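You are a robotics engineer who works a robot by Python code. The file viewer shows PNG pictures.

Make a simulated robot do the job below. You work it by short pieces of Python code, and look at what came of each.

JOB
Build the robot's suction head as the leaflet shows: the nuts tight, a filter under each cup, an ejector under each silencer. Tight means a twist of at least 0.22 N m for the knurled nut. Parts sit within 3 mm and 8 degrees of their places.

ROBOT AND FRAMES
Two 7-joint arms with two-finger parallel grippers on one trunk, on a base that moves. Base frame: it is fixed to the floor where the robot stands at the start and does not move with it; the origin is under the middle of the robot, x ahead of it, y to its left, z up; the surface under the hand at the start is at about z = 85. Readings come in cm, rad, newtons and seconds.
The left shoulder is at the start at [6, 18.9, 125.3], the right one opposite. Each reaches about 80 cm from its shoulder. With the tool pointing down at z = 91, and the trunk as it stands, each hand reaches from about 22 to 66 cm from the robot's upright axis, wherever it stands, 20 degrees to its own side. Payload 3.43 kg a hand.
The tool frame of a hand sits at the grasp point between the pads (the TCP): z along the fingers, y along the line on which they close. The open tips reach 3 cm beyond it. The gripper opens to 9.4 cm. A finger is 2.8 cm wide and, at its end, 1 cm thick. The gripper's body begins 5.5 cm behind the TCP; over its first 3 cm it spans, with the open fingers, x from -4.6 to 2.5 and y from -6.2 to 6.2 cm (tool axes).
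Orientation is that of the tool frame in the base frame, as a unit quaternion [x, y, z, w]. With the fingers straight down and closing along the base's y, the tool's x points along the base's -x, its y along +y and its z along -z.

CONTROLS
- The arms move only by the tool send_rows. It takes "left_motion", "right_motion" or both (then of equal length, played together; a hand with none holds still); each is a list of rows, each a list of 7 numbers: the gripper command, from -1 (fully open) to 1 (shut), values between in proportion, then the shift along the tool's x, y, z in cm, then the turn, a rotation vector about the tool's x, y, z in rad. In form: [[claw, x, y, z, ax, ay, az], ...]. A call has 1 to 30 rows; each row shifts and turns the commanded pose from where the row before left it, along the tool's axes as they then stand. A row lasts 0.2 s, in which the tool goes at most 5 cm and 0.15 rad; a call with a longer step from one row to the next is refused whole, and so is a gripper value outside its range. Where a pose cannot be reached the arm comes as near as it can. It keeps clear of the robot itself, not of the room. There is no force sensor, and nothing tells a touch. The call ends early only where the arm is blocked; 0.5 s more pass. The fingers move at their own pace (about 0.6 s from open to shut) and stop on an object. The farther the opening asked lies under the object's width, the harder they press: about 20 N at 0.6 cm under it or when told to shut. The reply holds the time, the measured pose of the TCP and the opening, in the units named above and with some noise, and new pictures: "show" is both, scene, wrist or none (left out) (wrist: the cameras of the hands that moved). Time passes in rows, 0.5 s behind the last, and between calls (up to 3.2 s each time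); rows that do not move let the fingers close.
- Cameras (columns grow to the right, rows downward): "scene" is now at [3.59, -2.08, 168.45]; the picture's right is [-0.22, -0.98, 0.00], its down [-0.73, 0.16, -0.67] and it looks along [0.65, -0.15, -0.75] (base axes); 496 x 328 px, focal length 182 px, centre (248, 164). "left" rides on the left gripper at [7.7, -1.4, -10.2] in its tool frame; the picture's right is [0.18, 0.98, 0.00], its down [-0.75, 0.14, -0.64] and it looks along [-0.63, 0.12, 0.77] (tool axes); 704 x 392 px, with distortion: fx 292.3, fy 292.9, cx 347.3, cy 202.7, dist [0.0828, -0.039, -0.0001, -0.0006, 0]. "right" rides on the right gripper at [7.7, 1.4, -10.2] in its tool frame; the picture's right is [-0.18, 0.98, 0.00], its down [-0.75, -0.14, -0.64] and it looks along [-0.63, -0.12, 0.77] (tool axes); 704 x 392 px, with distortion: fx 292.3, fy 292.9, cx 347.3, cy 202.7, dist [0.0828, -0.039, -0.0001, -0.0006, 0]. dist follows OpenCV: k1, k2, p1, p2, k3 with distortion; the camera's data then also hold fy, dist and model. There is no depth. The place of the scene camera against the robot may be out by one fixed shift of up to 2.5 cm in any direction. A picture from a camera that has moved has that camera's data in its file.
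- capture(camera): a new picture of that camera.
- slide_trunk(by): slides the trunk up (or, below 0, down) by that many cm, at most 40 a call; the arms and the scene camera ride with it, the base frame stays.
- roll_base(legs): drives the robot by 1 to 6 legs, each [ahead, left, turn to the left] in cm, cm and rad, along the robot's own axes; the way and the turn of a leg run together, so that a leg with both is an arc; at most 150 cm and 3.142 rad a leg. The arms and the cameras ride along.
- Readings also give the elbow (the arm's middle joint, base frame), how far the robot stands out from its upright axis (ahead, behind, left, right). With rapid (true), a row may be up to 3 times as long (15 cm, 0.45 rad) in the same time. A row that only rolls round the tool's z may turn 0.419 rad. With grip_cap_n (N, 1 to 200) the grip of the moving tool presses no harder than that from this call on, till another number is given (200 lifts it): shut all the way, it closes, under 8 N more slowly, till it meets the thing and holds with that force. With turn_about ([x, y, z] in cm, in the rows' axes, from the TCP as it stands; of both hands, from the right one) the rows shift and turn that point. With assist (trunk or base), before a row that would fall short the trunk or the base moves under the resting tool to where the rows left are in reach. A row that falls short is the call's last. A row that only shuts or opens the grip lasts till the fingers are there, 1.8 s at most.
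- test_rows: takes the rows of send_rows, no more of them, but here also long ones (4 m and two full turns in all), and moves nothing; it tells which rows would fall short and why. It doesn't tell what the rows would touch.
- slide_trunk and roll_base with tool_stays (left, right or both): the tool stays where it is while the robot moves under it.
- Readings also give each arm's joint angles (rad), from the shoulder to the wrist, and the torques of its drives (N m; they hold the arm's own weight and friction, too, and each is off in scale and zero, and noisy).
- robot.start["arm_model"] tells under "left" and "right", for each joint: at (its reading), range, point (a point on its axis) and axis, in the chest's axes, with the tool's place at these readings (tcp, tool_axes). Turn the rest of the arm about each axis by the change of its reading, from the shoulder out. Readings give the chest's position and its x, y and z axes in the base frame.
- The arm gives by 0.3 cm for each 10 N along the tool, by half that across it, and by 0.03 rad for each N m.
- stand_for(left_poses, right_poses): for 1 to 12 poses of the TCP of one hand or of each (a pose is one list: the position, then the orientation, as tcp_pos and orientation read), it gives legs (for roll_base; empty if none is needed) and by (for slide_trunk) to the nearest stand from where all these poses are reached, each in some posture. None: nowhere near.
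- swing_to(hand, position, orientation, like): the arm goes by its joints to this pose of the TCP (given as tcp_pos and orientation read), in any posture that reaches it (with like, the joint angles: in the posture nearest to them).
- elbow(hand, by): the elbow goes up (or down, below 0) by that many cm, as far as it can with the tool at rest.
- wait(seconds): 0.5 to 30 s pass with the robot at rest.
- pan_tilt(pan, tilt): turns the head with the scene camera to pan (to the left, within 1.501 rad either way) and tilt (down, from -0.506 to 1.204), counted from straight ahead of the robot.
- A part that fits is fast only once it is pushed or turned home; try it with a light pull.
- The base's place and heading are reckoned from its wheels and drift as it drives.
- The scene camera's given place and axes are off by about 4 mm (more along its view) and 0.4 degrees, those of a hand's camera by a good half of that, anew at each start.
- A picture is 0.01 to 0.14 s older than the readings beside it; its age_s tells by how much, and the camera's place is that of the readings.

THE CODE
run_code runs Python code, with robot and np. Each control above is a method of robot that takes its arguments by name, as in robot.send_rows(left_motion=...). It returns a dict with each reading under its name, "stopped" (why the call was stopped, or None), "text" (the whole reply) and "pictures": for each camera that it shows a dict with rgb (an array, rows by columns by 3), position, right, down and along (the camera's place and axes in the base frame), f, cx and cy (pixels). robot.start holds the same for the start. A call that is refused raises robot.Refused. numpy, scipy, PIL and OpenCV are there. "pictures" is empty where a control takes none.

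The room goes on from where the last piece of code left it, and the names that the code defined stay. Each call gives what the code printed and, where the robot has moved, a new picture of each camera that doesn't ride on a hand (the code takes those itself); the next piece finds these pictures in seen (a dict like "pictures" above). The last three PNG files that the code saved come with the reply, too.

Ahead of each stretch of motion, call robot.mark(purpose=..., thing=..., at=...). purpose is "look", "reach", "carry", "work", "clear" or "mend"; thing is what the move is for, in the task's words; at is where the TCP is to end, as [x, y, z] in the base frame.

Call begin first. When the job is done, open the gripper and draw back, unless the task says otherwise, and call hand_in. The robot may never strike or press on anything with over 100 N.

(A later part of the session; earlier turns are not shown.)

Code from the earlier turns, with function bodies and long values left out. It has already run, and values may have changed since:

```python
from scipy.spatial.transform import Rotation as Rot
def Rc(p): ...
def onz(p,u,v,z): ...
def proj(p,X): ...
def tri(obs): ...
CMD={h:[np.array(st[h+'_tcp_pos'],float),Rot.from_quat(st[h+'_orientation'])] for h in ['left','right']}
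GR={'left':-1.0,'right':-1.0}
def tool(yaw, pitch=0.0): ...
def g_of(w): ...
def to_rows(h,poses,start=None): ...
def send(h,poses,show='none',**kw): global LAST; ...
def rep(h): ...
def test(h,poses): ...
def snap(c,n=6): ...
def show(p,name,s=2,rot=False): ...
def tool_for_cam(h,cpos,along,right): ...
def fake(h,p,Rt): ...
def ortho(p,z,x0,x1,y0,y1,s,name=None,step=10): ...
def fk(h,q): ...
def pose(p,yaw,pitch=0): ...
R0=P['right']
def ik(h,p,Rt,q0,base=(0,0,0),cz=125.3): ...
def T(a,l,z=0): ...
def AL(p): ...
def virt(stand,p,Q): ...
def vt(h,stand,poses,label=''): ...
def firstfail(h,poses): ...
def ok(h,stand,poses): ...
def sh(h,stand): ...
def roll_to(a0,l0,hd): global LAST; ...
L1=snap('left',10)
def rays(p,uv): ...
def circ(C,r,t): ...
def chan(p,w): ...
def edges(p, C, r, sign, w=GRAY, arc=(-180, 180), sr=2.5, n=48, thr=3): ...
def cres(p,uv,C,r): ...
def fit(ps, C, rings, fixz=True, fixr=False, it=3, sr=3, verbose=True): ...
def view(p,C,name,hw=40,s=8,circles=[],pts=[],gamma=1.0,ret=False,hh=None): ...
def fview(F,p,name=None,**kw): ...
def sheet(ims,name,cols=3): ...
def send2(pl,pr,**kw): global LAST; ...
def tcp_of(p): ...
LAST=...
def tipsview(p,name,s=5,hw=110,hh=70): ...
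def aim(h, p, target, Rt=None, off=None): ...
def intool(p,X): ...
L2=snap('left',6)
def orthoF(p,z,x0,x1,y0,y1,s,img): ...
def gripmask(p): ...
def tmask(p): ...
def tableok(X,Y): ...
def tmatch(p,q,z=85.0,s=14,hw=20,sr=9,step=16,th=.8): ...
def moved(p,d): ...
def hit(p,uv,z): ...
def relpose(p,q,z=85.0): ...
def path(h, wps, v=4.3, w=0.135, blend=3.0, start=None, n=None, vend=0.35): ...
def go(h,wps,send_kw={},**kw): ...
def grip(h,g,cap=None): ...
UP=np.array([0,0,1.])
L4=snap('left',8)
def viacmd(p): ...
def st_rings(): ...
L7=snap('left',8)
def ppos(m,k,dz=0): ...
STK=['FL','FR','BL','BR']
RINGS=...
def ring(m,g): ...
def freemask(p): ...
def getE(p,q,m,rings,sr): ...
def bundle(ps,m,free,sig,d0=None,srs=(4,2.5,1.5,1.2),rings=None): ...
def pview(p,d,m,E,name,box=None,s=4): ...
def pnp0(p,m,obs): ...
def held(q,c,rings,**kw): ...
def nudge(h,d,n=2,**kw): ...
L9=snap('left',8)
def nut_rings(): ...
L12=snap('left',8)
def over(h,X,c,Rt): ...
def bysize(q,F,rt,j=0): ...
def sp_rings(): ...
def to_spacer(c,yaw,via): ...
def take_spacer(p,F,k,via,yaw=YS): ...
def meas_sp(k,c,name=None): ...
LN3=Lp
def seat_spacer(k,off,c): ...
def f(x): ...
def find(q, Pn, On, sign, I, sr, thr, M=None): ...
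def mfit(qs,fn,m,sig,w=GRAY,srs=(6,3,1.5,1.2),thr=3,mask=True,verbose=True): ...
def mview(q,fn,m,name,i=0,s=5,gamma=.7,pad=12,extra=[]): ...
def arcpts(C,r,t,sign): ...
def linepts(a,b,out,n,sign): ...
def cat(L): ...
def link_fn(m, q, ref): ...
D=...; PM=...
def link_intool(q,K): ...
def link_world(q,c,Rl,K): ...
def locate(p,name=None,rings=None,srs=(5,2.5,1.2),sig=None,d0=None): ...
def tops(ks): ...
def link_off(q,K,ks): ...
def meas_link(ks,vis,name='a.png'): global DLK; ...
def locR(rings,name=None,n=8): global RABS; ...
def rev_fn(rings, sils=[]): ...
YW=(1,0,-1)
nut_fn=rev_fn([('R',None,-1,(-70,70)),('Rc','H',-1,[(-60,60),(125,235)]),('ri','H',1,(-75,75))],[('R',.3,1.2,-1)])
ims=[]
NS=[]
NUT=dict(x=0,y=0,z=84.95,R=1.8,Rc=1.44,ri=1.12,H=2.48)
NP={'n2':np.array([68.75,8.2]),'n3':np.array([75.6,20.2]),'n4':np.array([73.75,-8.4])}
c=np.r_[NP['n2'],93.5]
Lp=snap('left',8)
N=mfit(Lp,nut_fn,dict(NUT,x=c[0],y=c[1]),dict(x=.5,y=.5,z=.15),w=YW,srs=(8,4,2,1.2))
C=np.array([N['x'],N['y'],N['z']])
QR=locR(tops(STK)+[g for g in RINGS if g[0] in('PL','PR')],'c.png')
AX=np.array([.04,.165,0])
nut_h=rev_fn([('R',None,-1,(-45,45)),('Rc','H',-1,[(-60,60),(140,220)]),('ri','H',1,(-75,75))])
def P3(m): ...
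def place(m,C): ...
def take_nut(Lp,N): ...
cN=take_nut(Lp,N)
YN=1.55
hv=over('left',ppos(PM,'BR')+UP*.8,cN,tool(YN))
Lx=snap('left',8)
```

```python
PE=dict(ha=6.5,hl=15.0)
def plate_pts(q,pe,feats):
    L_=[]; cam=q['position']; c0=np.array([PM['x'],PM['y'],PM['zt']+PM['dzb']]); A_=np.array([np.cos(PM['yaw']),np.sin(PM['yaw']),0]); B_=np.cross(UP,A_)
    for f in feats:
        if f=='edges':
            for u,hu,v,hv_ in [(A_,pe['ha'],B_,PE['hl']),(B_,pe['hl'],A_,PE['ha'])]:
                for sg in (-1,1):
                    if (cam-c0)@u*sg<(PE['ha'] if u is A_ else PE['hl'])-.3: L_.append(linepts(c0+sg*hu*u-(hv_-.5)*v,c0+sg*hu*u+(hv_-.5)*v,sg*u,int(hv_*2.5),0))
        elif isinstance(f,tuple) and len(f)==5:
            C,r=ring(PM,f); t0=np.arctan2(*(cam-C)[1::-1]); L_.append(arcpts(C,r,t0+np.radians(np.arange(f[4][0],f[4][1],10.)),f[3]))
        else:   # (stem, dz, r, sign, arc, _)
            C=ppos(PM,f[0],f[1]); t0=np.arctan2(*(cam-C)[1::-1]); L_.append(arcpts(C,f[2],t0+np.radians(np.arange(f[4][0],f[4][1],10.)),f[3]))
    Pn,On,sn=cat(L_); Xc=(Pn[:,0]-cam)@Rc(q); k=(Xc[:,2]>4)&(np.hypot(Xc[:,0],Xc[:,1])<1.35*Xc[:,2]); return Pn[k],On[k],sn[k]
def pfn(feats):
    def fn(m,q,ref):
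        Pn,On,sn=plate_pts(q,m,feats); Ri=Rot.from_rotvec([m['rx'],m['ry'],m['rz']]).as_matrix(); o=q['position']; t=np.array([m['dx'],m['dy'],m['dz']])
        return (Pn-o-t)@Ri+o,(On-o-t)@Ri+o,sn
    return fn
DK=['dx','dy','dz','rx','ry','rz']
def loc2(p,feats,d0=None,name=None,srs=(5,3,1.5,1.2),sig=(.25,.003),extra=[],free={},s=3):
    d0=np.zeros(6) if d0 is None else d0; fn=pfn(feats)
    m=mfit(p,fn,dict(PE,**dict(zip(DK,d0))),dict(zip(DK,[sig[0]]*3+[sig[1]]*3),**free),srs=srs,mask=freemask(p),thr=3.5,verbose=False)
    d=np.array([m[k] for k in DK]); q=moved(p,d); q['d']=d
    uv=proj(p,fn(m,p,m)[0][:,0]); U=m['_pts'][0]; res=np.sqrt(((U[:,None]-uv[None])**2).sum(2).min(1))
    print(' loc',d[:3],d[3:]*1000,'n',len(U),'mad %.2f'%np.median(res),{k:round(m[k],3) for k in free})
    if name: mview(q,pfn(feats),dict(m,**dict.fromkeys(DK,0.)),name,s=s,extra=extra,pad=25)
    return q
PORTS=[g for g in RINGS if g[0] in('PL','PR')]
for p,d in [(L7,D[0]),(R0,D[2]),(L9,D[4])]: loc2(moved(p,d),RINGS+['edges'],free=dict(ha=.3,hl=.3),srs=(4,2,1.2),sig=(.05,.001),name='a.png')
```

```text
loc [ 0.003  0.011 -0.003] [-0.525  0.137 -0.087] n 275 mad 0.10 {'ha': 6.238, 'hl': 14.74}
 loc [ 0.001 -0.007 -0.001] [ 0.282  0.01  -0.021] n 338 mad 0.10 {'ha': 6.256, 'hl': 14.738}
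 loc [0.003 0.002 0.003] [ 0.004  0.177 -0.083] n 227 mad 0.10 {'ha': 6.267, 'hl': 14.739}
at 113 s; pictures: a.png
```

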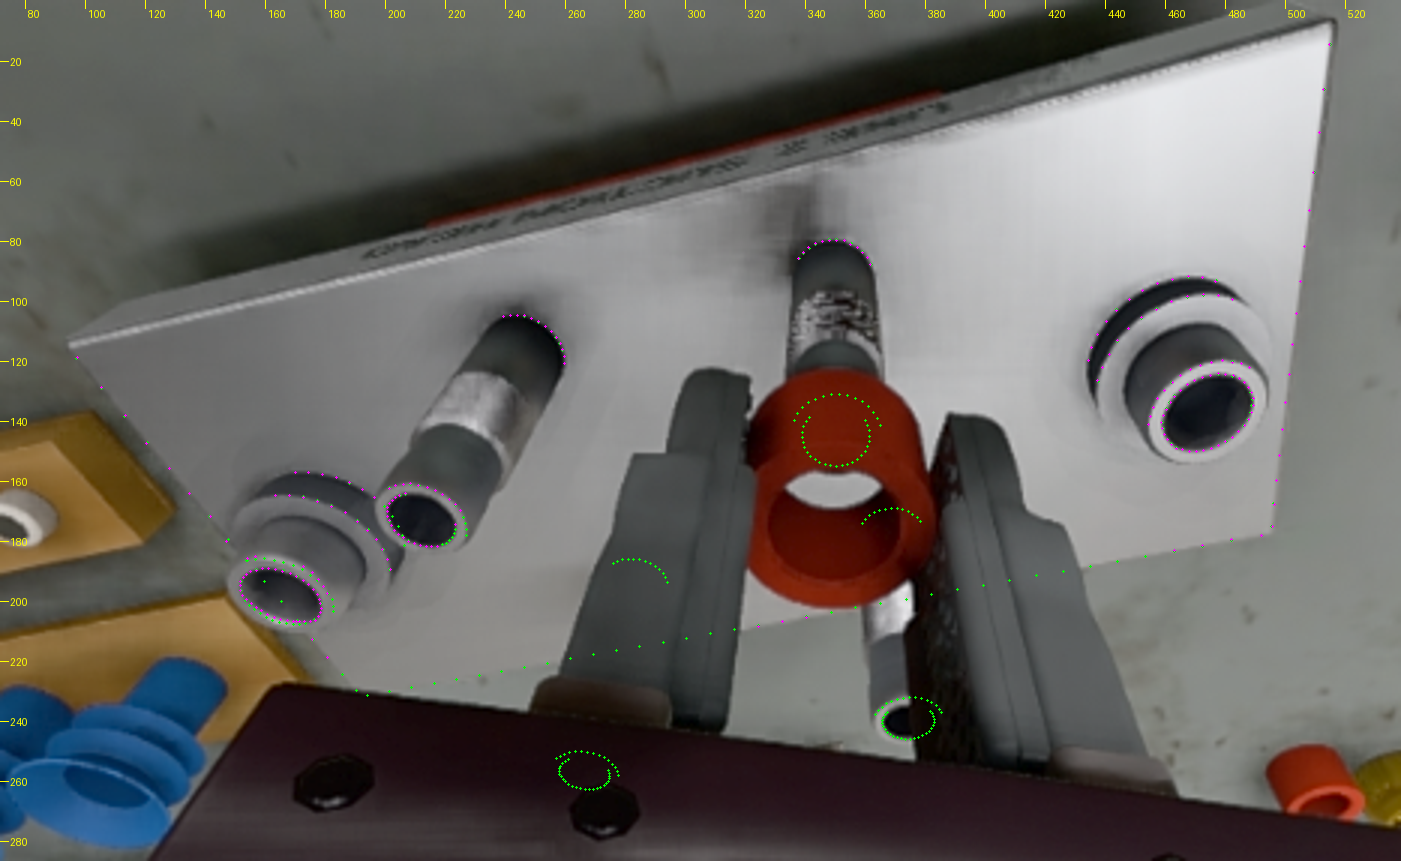

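```python
PE=dict(ha=6.255,hl=14.74)
def feats_for(k): return tops([s for s in STK if s!=k])+PORTS+['edges']
def meas_nut(k,c,d0=None,p=None,name='a.png',srs=(6,3,1.5,1.2),zs=.03):
    p=p or snap('left',8); q=loc2(p,feats_for(k),d0,name,srs=srs,extra=[(ppos(PM,k),.8),(ppos(PM,k,-4.25),.98),(ppos(PM,k,-2),.98)]); t,Q=tcp_of(q)
    Nq=mfit(q,nut_h,place(NUT,t+Q.apply(c)),dict(x=.2,y=.2,z=zs),w=YW,srs=(3,1.2),verbose=False); off=P3(Nq)-ppos(PM,k); c2=intool(q,P3(Nq))
    print(' nut in tool',c2,'off',off,'stem in tool',intool(q,ppos(PM,k,off[2]))); return q,off,c2
d0=pnp0(Lx,PM,dict(FR=(468.7,185.5),BL=(310,237)))
q,off,cN=meas_nut('BR',cN,d0,Lx)
QR=locR(tops(['FL','FR'])+PORTS); view(QR,ppos(PM,'BR',1),'b.png',hw=45,s=9,circles=[(ppos(PM,'BR')+off,1.8),(ppos(PM,'BR')+off+UP*1.6,1.8),(ppos(PM,'BR')+off+UP*2.48,1.44),(ppos(PM,'BR'),.8)]);
```

```text
loc [ 0.352 -0.091  0.103] [ 0.916 -2.703  0.901] n 89 mad 0.11 {}
 nut in tool [-0.158  0.178  3.426] off [0.223 0.113 0.897] stem in tool [-0.041  0.398  3.426]
[(177, 0.17)]
 corr [-0.037 -0.102 -0.037] [0.909 0.513 0.431]
at 113 s; pictures: a.png, b.png
```

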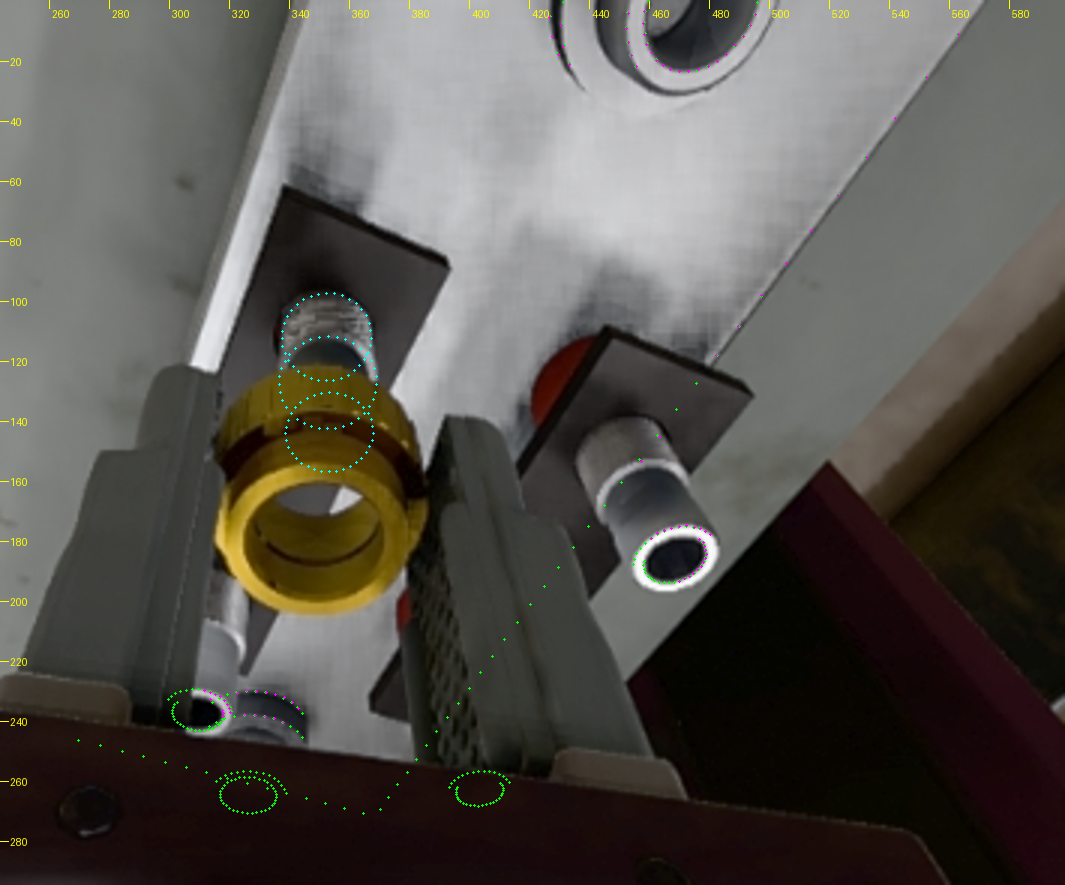

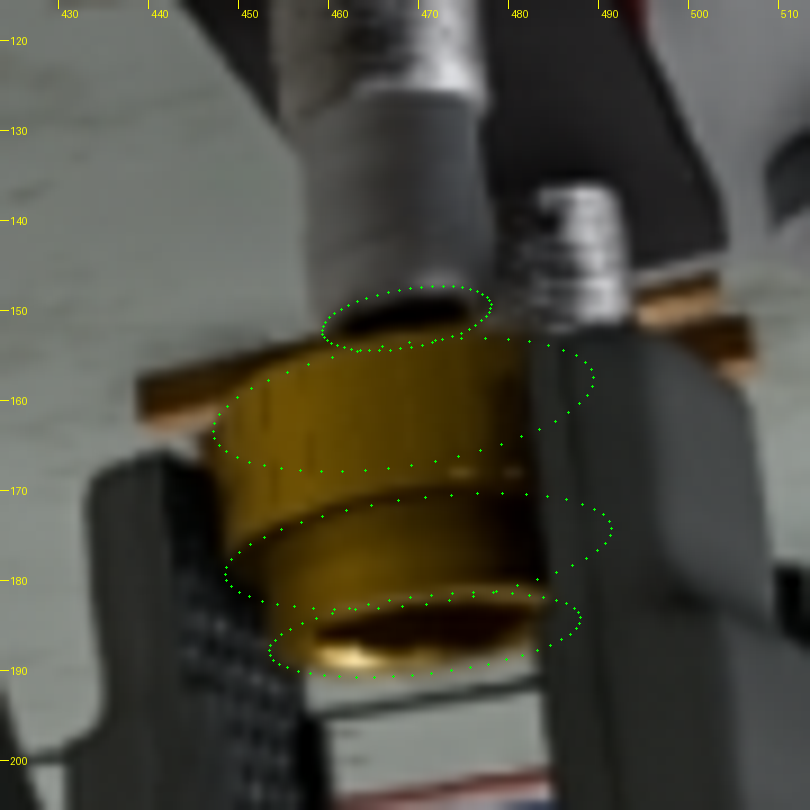

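```python
def side(k,off,name='b.png'):
    QR=locR(tops([s for s in STK if s!=k and s not in SKIP])+PORTS,n=6); C=ppos(PM,k)+off
    view(QR,ppos(PM,k,-2),name,hw=50,s=8,circles=[(C,1.8),(C+UP*2.48,1.44),(ppos(PM,k,-4.25),1.8)]); return QR
SKIP=['BL']
nudge('left',[-off[0],-off[1],.35-off[2]])
q,off,cN=meas_nut('BR',cN,q['d'])
assert np.linalg.norm(off[:2])<.13
p0=CMD['left'][0]; lat=np.array([-off[0],-off[1],0])
go('left',[(p0+lat-UP*.25,None,None),(p0+lat+UP*(-2.0-off[2]),None,None)],v=1.0,blend=.1)
q,off,cN=meas_nut('BR',cN,q['d']); side('BR',off);
```

```text
left t 113.8 pos [ 40.47 -14.07 101.82] err [-0.174  0.042  0.231] rot err [0.001 0.001 0.001] w 3.55 
  q [-0.597, 0.471, 0.541, 1.662, 0.003, 0.466, 2.787] tq [-0.15, -7.65, -5.26, -4.97, -0.1, 0.04, 0.05] chest [12.15, 10.17, 125.4]
 loc [ 0.283 -0.192  0.01 ] [ 1.111 -2.411  0.765] n 70 mad 0.10 {}
 nut in tool [-0.16   0.177  3.433] off [ 0.048 -0.044  0.415] stem in tool [-0.202  0.226  3.433]
left t 115.1 pos [ 40.72 -14.04  99.38] err [0.124 0.028 0.206] rot err [-0.001  0.004  0.001] w 3.55 
  q [-0.593, 0.527, 0.565, 1.635, 0.01, 0.412, 2.777] tq [0.28, -8.26, -5.48, -3.54, -0.32, 0.09, 0.17] chest [12.14, 10.17, 125.4]
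 loc [ 0.215 -0.147  0.017] [ 1.598 -2.085  0.887] n 66 mad 0.11 {}
 nut in tool [-0.161  0.169  3.425] off [ 0.126  0.012 -2.044] stem in tool [-0.147  0.295  3.425]
[(176, 0.19)]
 corr [-0.057 -0.087 -0.036] [1.042 0.918 0.241]
at 115 s; pictures: scene, a.png, b.png
```

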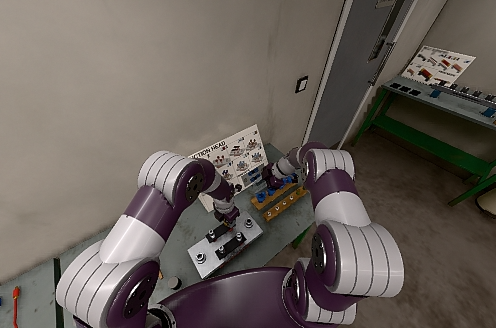

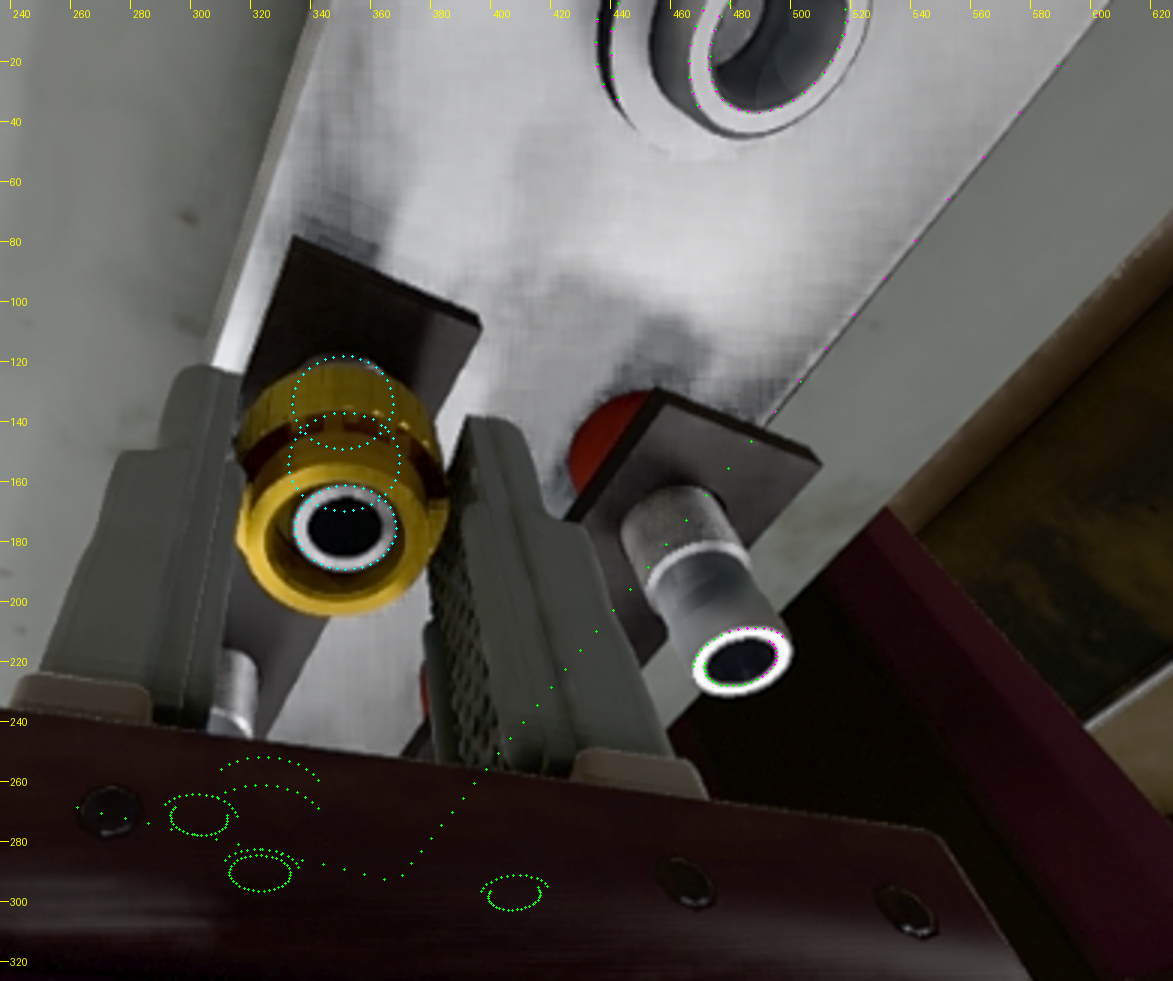

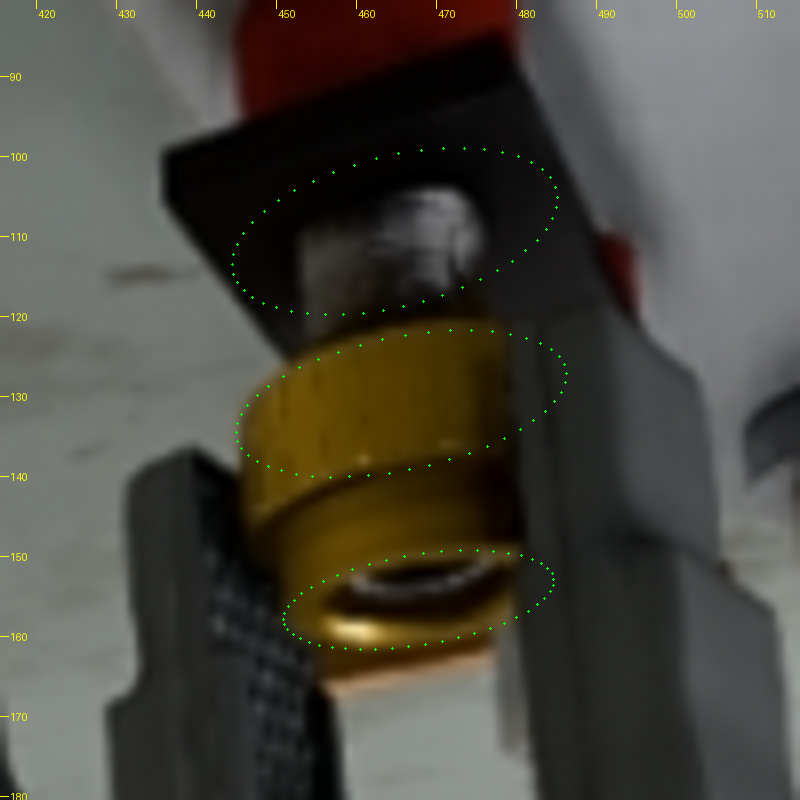

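```python
for i in range(4):
    z0=off[2]; lat=np.array([-off[0],-off[1],0]) if np.linalg.norm(off[:2])>.06 else np.zeros(3)
    nudge('left',lat-UP*.5)
    q,off,cN=meas_nut('BR',cN,q['d'],srs=(4,2,1.2),zs=.1); print('moved',off[2]-z0)
    if z0-off[2]<.38 or off[2]<-4.0: break
side('BR',off);
```

```text
left t 115.7 pos [ 40.45 -13.98  98.87] err [-0.02   0.1    0.196] rot err [0.001 0.001 0.001] w 3.55 
  q [-0.599, 0.538, 0.569, 1.63, 0.003, 0.401, 2.787] tq [-0.96, -8.69, -5.37, -3.7, -0.1, 0.04, 0.07] chest [12.17, 10.17, 125.4]
 loc [ 0.315 -0.165 -0.1  ] [ 0.904 -2.872 -0.209] n 66 mad 0.19 {}
 nut in tool [-0.135  0.17   3.4  ] off [ 0.009  0.    -2.513] stem in tool [-0.134  0.178  3.4  ]
moved -0.46962422378371116
left t 116.6 pos [ 40.37 -14.    98.22] err [-0.1    0.08   0.046] rot err [-0.001 -0.001  0.001] w 3.55 
  q [-0.6, 0.552, 0.574, 1.623, 0.002, 0.387, 2.791] tq [-1.0, -8.11, -4.92, -3.27, -0.12, 0.43, 0.25] chest [12.19, 10.16, 125.4]
 loc [ 0.24  -0.239  0.005] [ 1.43  -2.195 -0.354] n 69 mad 0.17 {}
 nut in tool [-0.114  0.167  3.355] off [-0.036 -0.066 -3.049] stem in tool [-0.181  0.132  3.355]
moved -0.5357306576665621
left t 117.3 pos [ 40.3  -14.17  97.94] err [-0.207 -0.156  0.266] rot err [-0.003  0.     0.001] w 3.52 
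  q [-0.6, 0.564, 0.578, 1.614, 0.0, 0.382, 2.793] tq [-2.16, -6.26, -4.15, -2.54, -0.04, 0.45, 0.19] chest [12.13, 10.22, 125.42]
 loc [ 0.315 -0.252  0.127] [ 2.258 -1.941 -0.214] n 67 mad 0.11 {}
 nut in tool [-0.094  0.171  3.418] off [ 0.037 -0.094 -3.471] stem in tool [-0.187  0.21   3.418]
moved -0.4216748231119709
left t 117.9 pos [ 40.45 -14.09  97.72] err [-0.019 -0.17   0.546] rot err [-0.006  0.     0.001] w 3.56 
  q [-0.597, 0.567, 0.581, 1.614, 0.002, 0.372, 2.787] tq [-1.25, -5.29, -3.26, -2.01, 0.0, 0.51, 0.2] chest [12.08, 10.19, 125.42]
 loc [ 0.251 -0.186 -0.06 ] [ 2.377 -0.851 -1.043] n 68 mad 0.12 {}
 nut in tool [-0.131  0.197  3.296] off [ 0.017 -0.025 -3.624] stem in tool [-0.156  0.214  3.296]
moved -0.15346981177314944
[(182, 0.19)]
 corr [-0.038 -0.078 -0.05 ] [0.951 0.697 0.511]
at 118 s; pictures: scene, a.png, b.png
```

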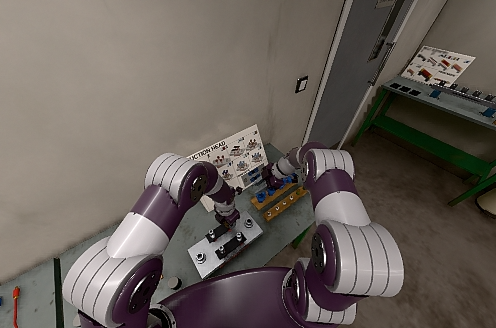

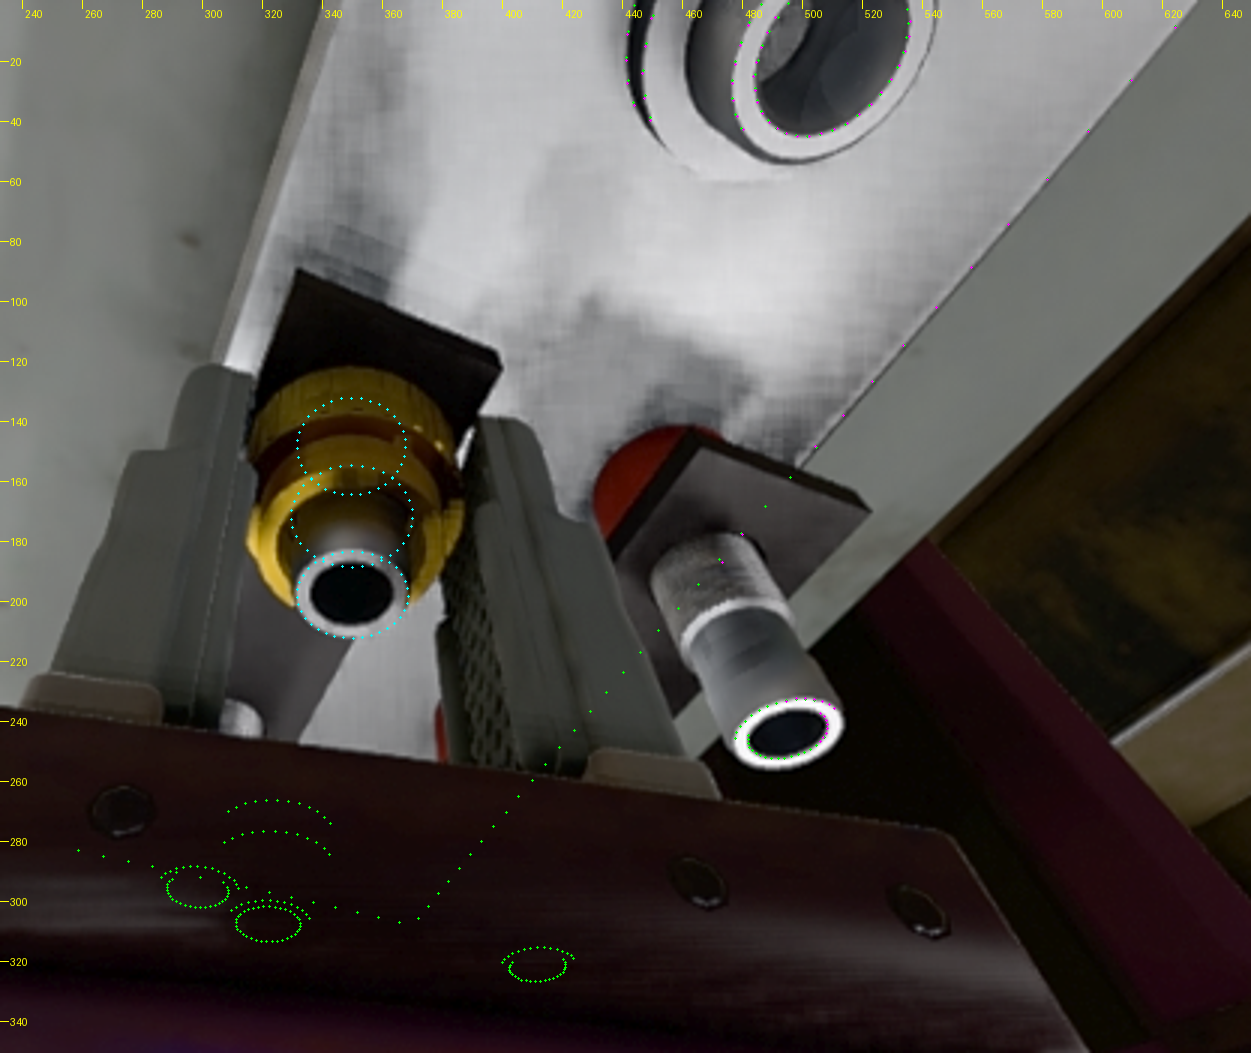

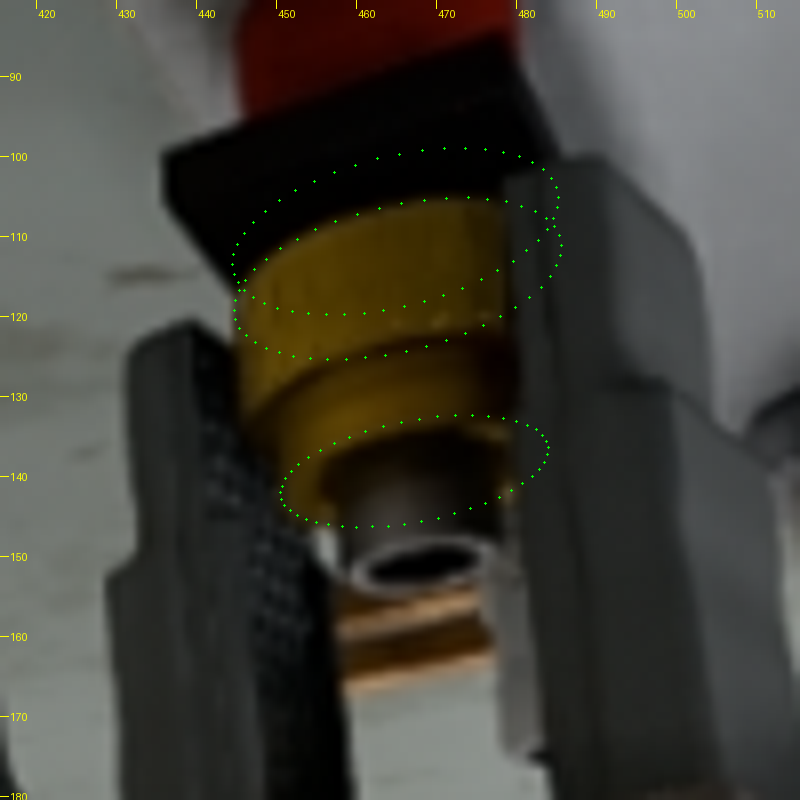

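```python
def roll_poses(h,ang,dz=0,g=None,step=.4,ecc=(0,0,0),start=None,ramp=True):
    p0,Q0=start or CMD[h]; n=int(np.ceil(abs(ang)/step+(1 if ramp else 0)-1e-6)); w=np.ones(n)
    if ramp and n>2: w[0]=w[-1]=.5
    s=np.cumsum(w)/w.sum(); c=p0+Q0.apply(ecc); out=[]
    for a in s:
        Q=Q0*Rot.from_rotvec([0,0,ang*a]); out.append((c-Q.apply(ecc)+UP*dz*a,Q,GR[h] if g is None else g))
    return out
for kw in [dict(),dict(dz=-.2),dict(dz=-.2,ecc=(-.1,0,0))]:
    try: print(kw); test('left',roll_poses('left',5.6,**kw))
    except Exception as e: print(e)
print(LAST['text'])
```

```text
{}
every row is in reach
{'dz': -0.2}
every row is in reach
{'dz': -0.2, 'ecc': (-0.1, 0, 0)}
every row is in reach
time_s: 117.9
left_tcp_pos: [40.45, -14.09, 97.72]
left_orientation: [-0.7, 0.714, -0.002, -0.002]
left_grip_width: 3.56
left_joint angles: [-0.597, 0.567, 0.581, 1.614, 0.002, 0.372, 2.787]
left_joint torques: [-1.25, -5.29, -3.26, -2.01, 0.0, 0.51, 0.2]
left_elbow: [36.2, -1.25, 142.1]
right_tcp_pos: [37.95, -31.68, 105.85]
right_orientation: [-0.418, 0.855, 0.081, 0.297]
right_grip_width: 2.99
right_joint angles: [0.283, 0.124, 1.272, 1.012, 0.794, 0.96, -2.381]
right_joint torques: [0.06, -11.48, -9.33, -3.86, 0.43, 0.39, -0.02]
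right_elbow: [16.55, -22.84, 140.39]
left joints allow a turn about the tool's z of: [5.76, -0.175]
trunk travel left (down, up): [-82.2, 16.8]
robot x, y, heading: [11.9, 10.02, -0.641]
stands out: [50.1, 25.8, 27.9, 36.0]
chest position: [12.08, 10.19, 125.42]
chest axes: [[0.8013, -0.5983, -0.0013], [0.5983, 0.8013, 0.0008], [0.0006, -0.0014, 1.0]]
head pan, tilt: [-0.222, 0.841]
at 118 s; pictures: scene
```

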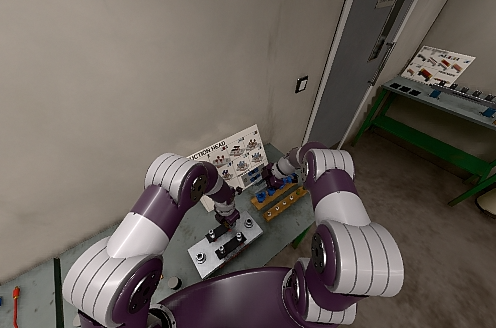

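```python
robot.mark(purpose='work',thing='knurled nut',at=CMD['left'][0].tolist())
try: send('left',roll_poses('left',5.6,ecc=(-.1,0,0)))
except robot.Refused as e: print('refused',e)
Lx=snap('left',8); show(Lx,'c.png')
QR=locR(tops(['FL','FR'])+PORTS,n=6); view(QR,ppos(PM,'BR',-2),'b.png',hw=50,s=8,circles=[(ppos(PM,'BR',-3.62),1.8),(ppos(PM,'BR',-3.62+2.48),1.44),(ppos(PM,'BR',-4.25),1.8)]);
```

```text
left t 121.6 pos [ 40.45 -13.99  97.45] err [-0.083 -0.091  0.276] rot err [ 0.001 -0.003  0.002] w 3.4 
  q [-0.599, 0.564, 0.602, 1.6, -0.005, 0.375, -2.803] tq [-0.8, -7.51, -4.21, -2.16, -0.11, 0.67, 0.17] chest [12.07, 9.99, 125.4]
[(178, 0.18)]
 corr [-0.044 -0.104 -0.043] [1.05  0.439 0.762]
at 122 s; pictures: scene, c.png, b.png
```

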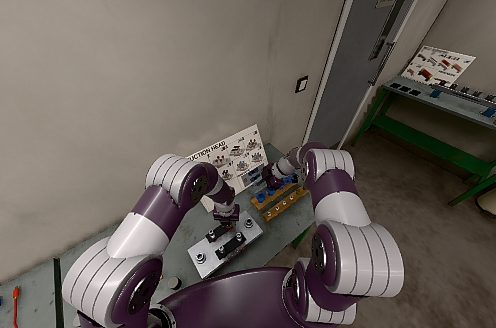

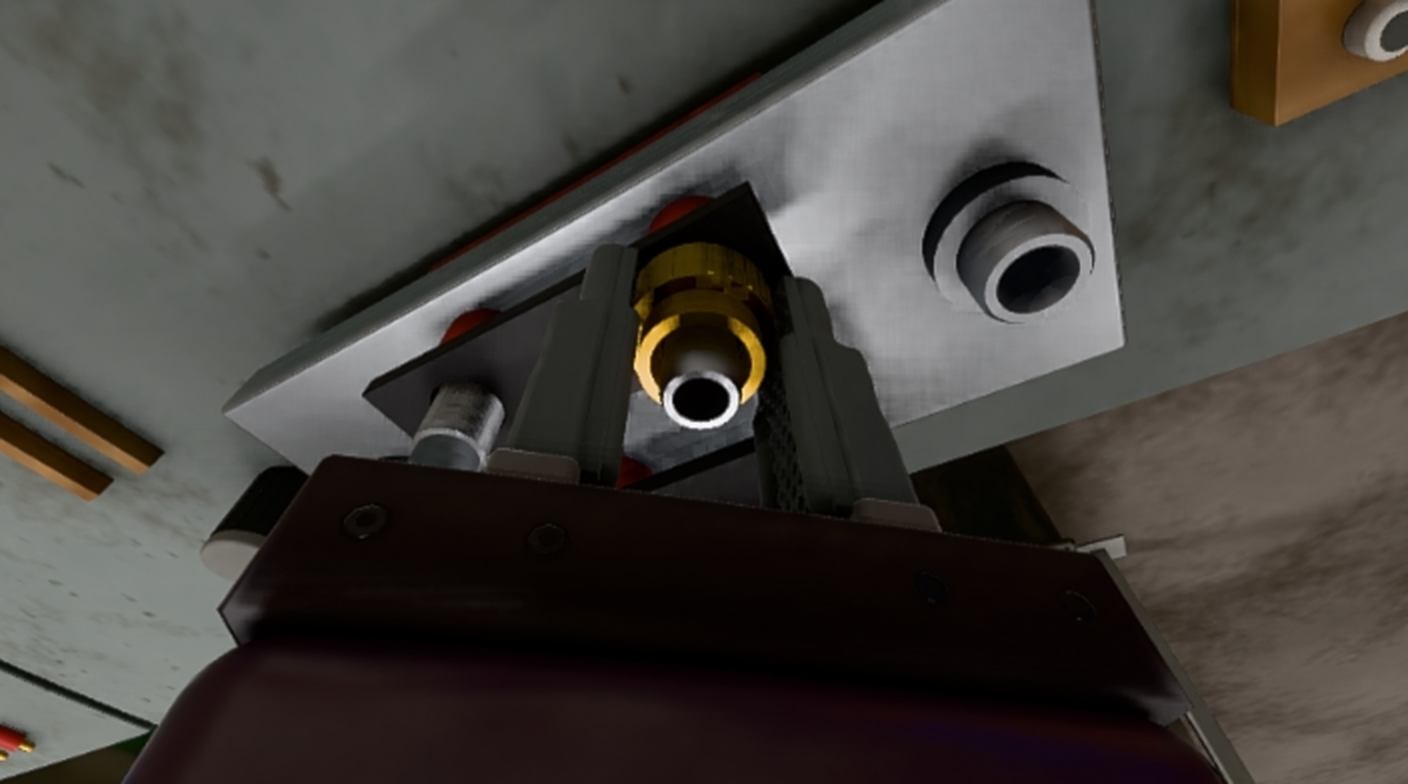

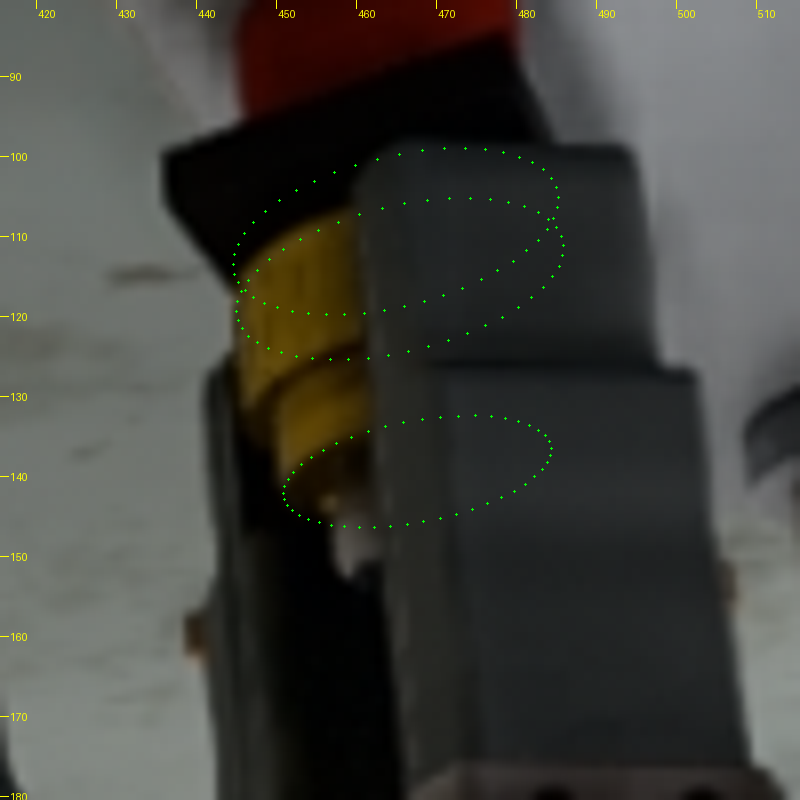

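```python
def feats_on(k): return tops(STK)+PORTS+['edges']
nut_on=rev_fn([('R',None,-1,(-45,45)),('Rc','H',-1,[(-70,70)]),('ri','H',1,(-75,75))])
def meas_on(k,z,p=None,d0=None,name='a.png',srs=(6,3,1.5,1.2)):
    p=p or snap('left',8); p['mask']=np.ones((392,704),np.uint8); q=loc2(p,feats_on(k),d0,name,srs=srs)
    Nq=mfit(q,nut_on,place(NUT,ppos(PM,k,z)),dict(x=.02,y=.02,z=.4),w=YW,srs=(6,3,1.2),mask=False,verbose=False); off=P3(Nq)-ppos(PM,k)
    mview(q,nut_on,Nq,'c.png',s=7,pad=22); print(' nut z',round(off[2],3),'off',off[:2],'in tool',intool(q,P3(Nq))); return q,off,intool(q,P3(Nq))
d0=pnp0(Lx,PM,dict(BR=(351,199.5),PR=(519,139.5)))
q,off,c=meas_on('BR',-3.7,Lx,d0)
Nr=mfit(QR,rev_fn([('R',None,-1,(-80,80))]),place(NUT,ppos(PM,'BR',-3.7)),dict(z=.3),w=YW,srs=(3,1.2),mask=False,thr=8); print(Nr['z']-PM['zt'])
```

```text
loc [ 0.27  -0.138  0.073] [ 2.956 -1.639  1.028] n 123 mad 0.11 {}
 nut z -3.718 off [ 0.006 -0.011] in tool [0.004 0.189 3.115]
 mfit {'z': 94.303} n 9 mad 0.14
-3.7982561503934136
at 122 s; pictures: a.png, c.png
```

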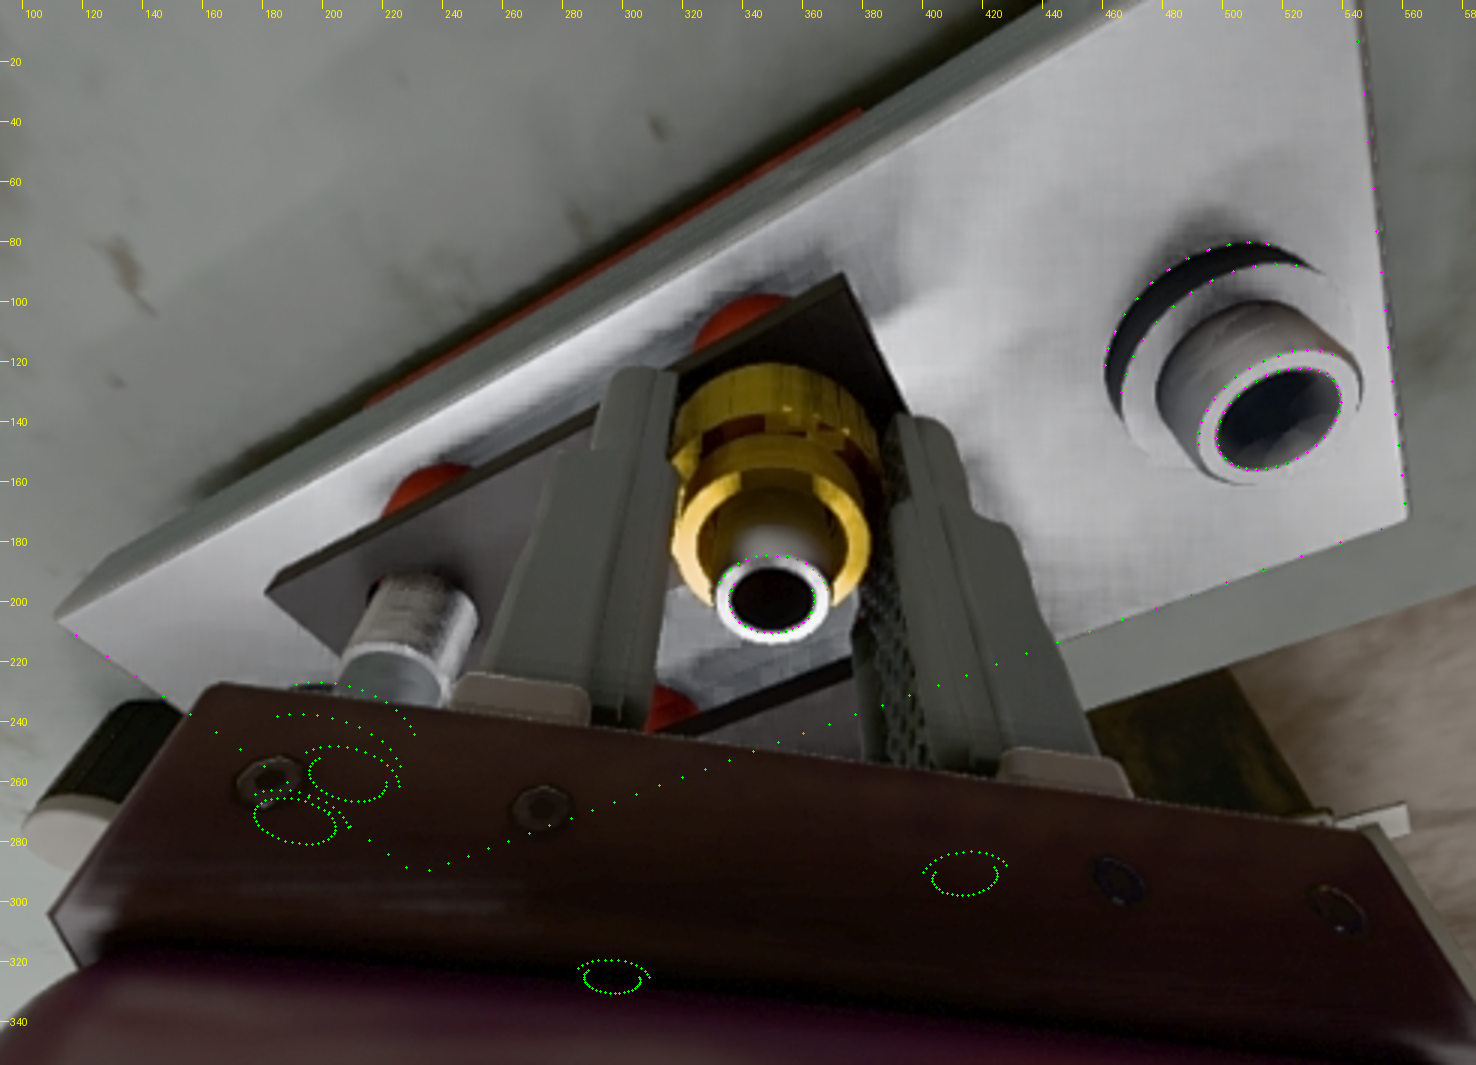

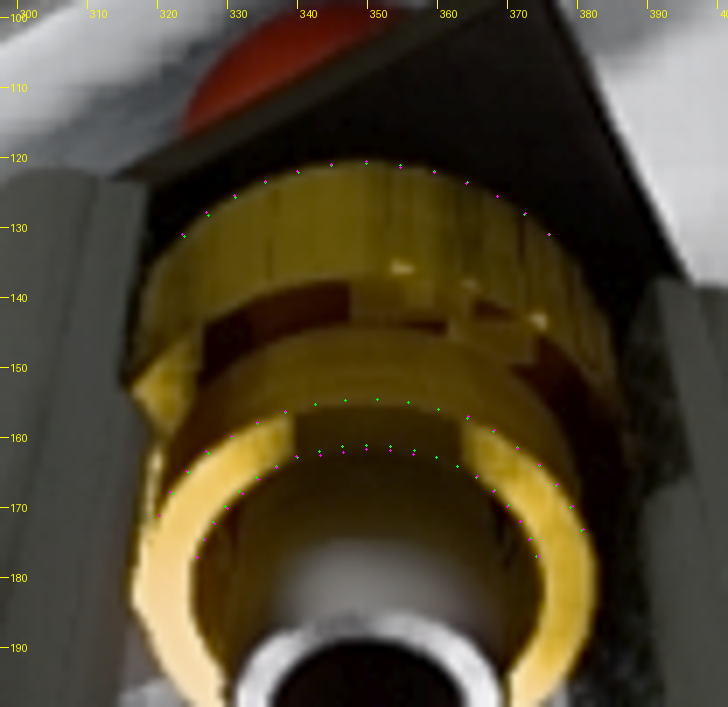

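```python
def rewind(h,ang,dz=0,w=4.6,lat=np.zeros(3)):
    p0,Q0=CMD[h]; g=g_of(w); pp=roll_poses(h,-ang,dz=dz,g=g); n=len(pp)
    pp=[(p+lat*(i+1)/n,Q,gg) for i,(p,Q,gg) in enumerate(pp)]
    return send(h,[(p0,Q0,g)]+pp)
def stroke(h,ang,dz,cap,step=.4):
    p0,Q0=CMD[h]; return send(h,[(p0,Q0,1.0)]+roll_poses(h,ang,dz=dz,g=1.0,step=step),grip_cap_n=cap)
rewind('left',5.6,dz=.25)
q,off,c=meas_on('BR',off[2],d0=np.array([.28,-.2,.03,.001,-.002,0]))
```

```text
left t 125.5 pos [ 40.49 -13.95  97.53] err [-0.043 -0.051  0.106] rot err [0.    0.    0.004] w 4.59 
  q [-0.597, 0.552, 0.616, 1.59, -0.005, 0.38, 2.798] tq [-0.97, -8.23, -5.28, -3.99, -0.19, 0.19, 0.18] chest [12.07, 10.02, 125.4]
 loc [ 0.188 -0.129  0.149] [ 0.819 -2.275  1.175] n 92 mad 0.11 {}
 nut z -3.714 off [-0.002 -0.015] in tool [0.014 0.255 3.249]
at 125 s; pictures: scene, a.png, c.png
```

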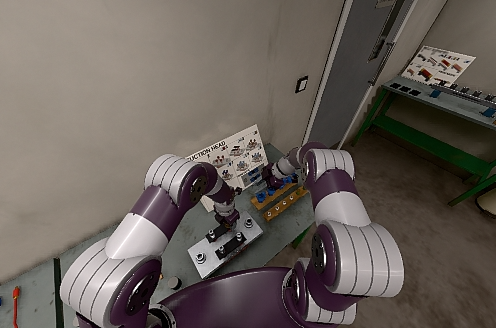

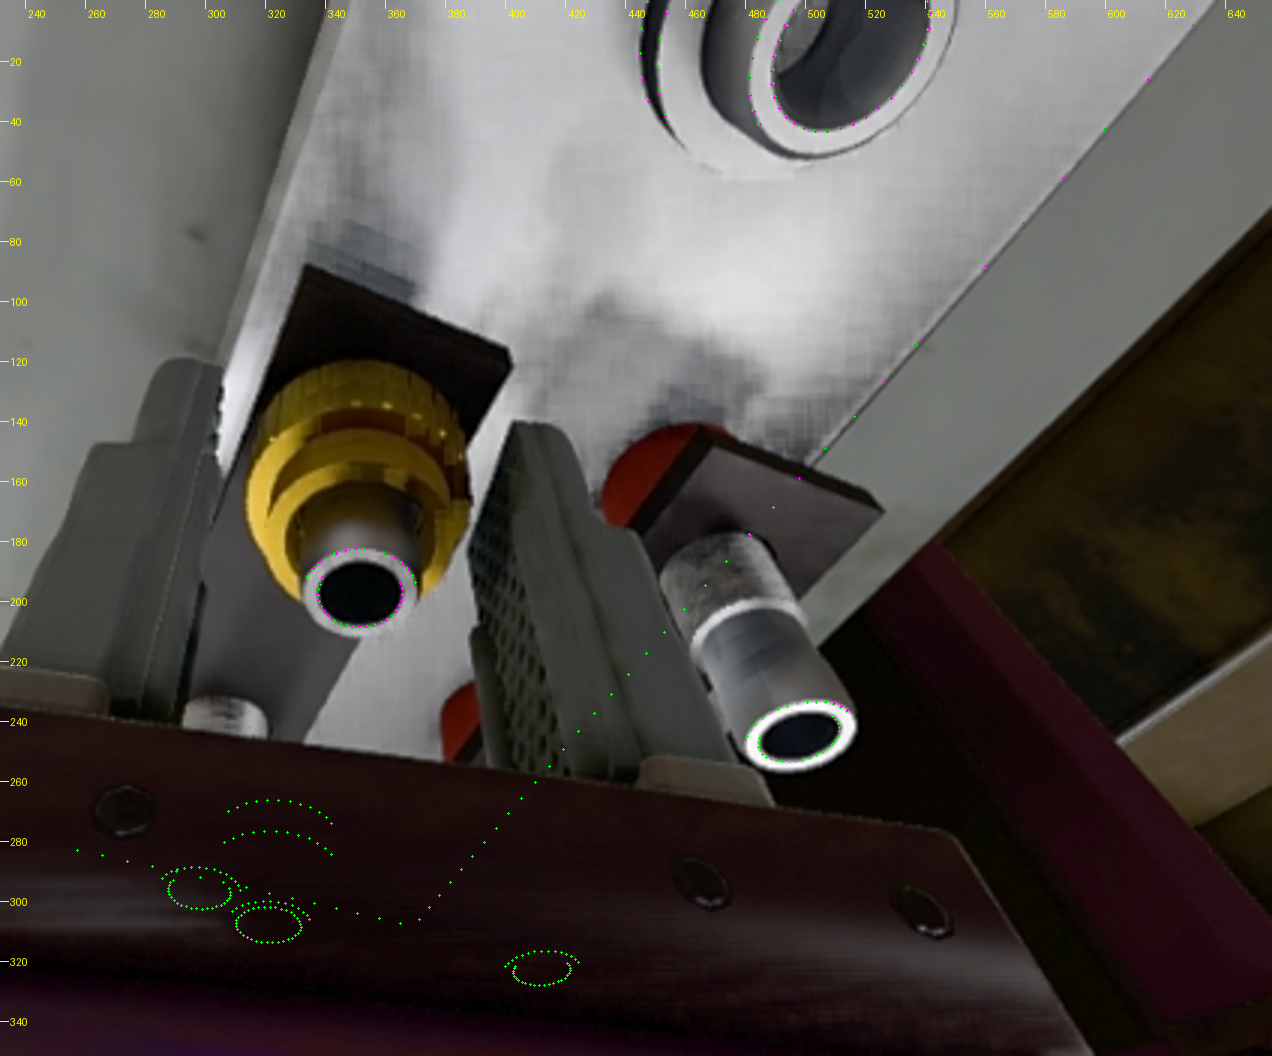

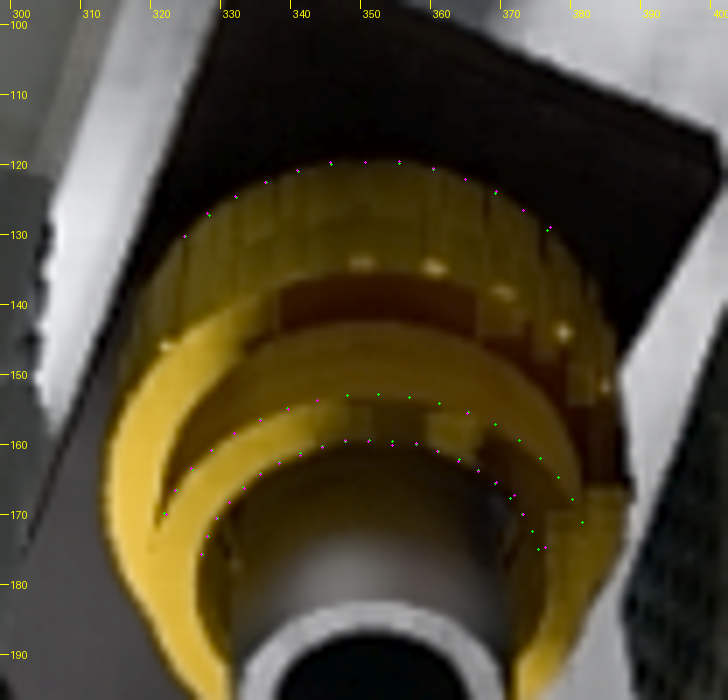

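```python
def stroke(h,ang,dz,cap,c=None,zt=3.5,step=.4):
    p0,Q0=CMD[h]; pre=[]
    if c is not None:
        d=c-(AX+[0,0,zt])
        if np.linalg.norm(d)>.15: p0=p0+Q0.apply(d); pre=[(p0,Q0,GR[h])]
    return send(h,pre+[(p0,Q0,1.0)]+roll_poses(h,ang,dz=dz,g=1.0,step=step,start=(p0,Q0)),grip_cap_n=cap)
stroke('left',5.6,-.25,12,c)
q,off,c=meas_on('BR',off[2]-.1,d0=np.array([.27,-.14,.07,.003,-.002,0]))
```

```text
left t 129.6 pos [ 40.4  -13.9   97.55] err [-0.044 -0.029  0.124] rot err [-0.002  0.001  0.003] w 3.38 
  q [-0.597, 0.546, 0.62, 1.588, 0.005, 0.382, -2.813] tq [-0.79, -7.18, -4.22, -1.64, -0.15, 0.76, 0.1] chest [12.08, 10.0, 125.4]
 loc [ 0.316 -0.074  0.074] [ 3.192 -2.519  1.656] n 124 mad 0.11 {}
 nut z -3.831 off [ 0.012 -0.016] in tool [-0.006  0.188  3.444]
at 130 s; pictures: scene, a.png, c.png
```

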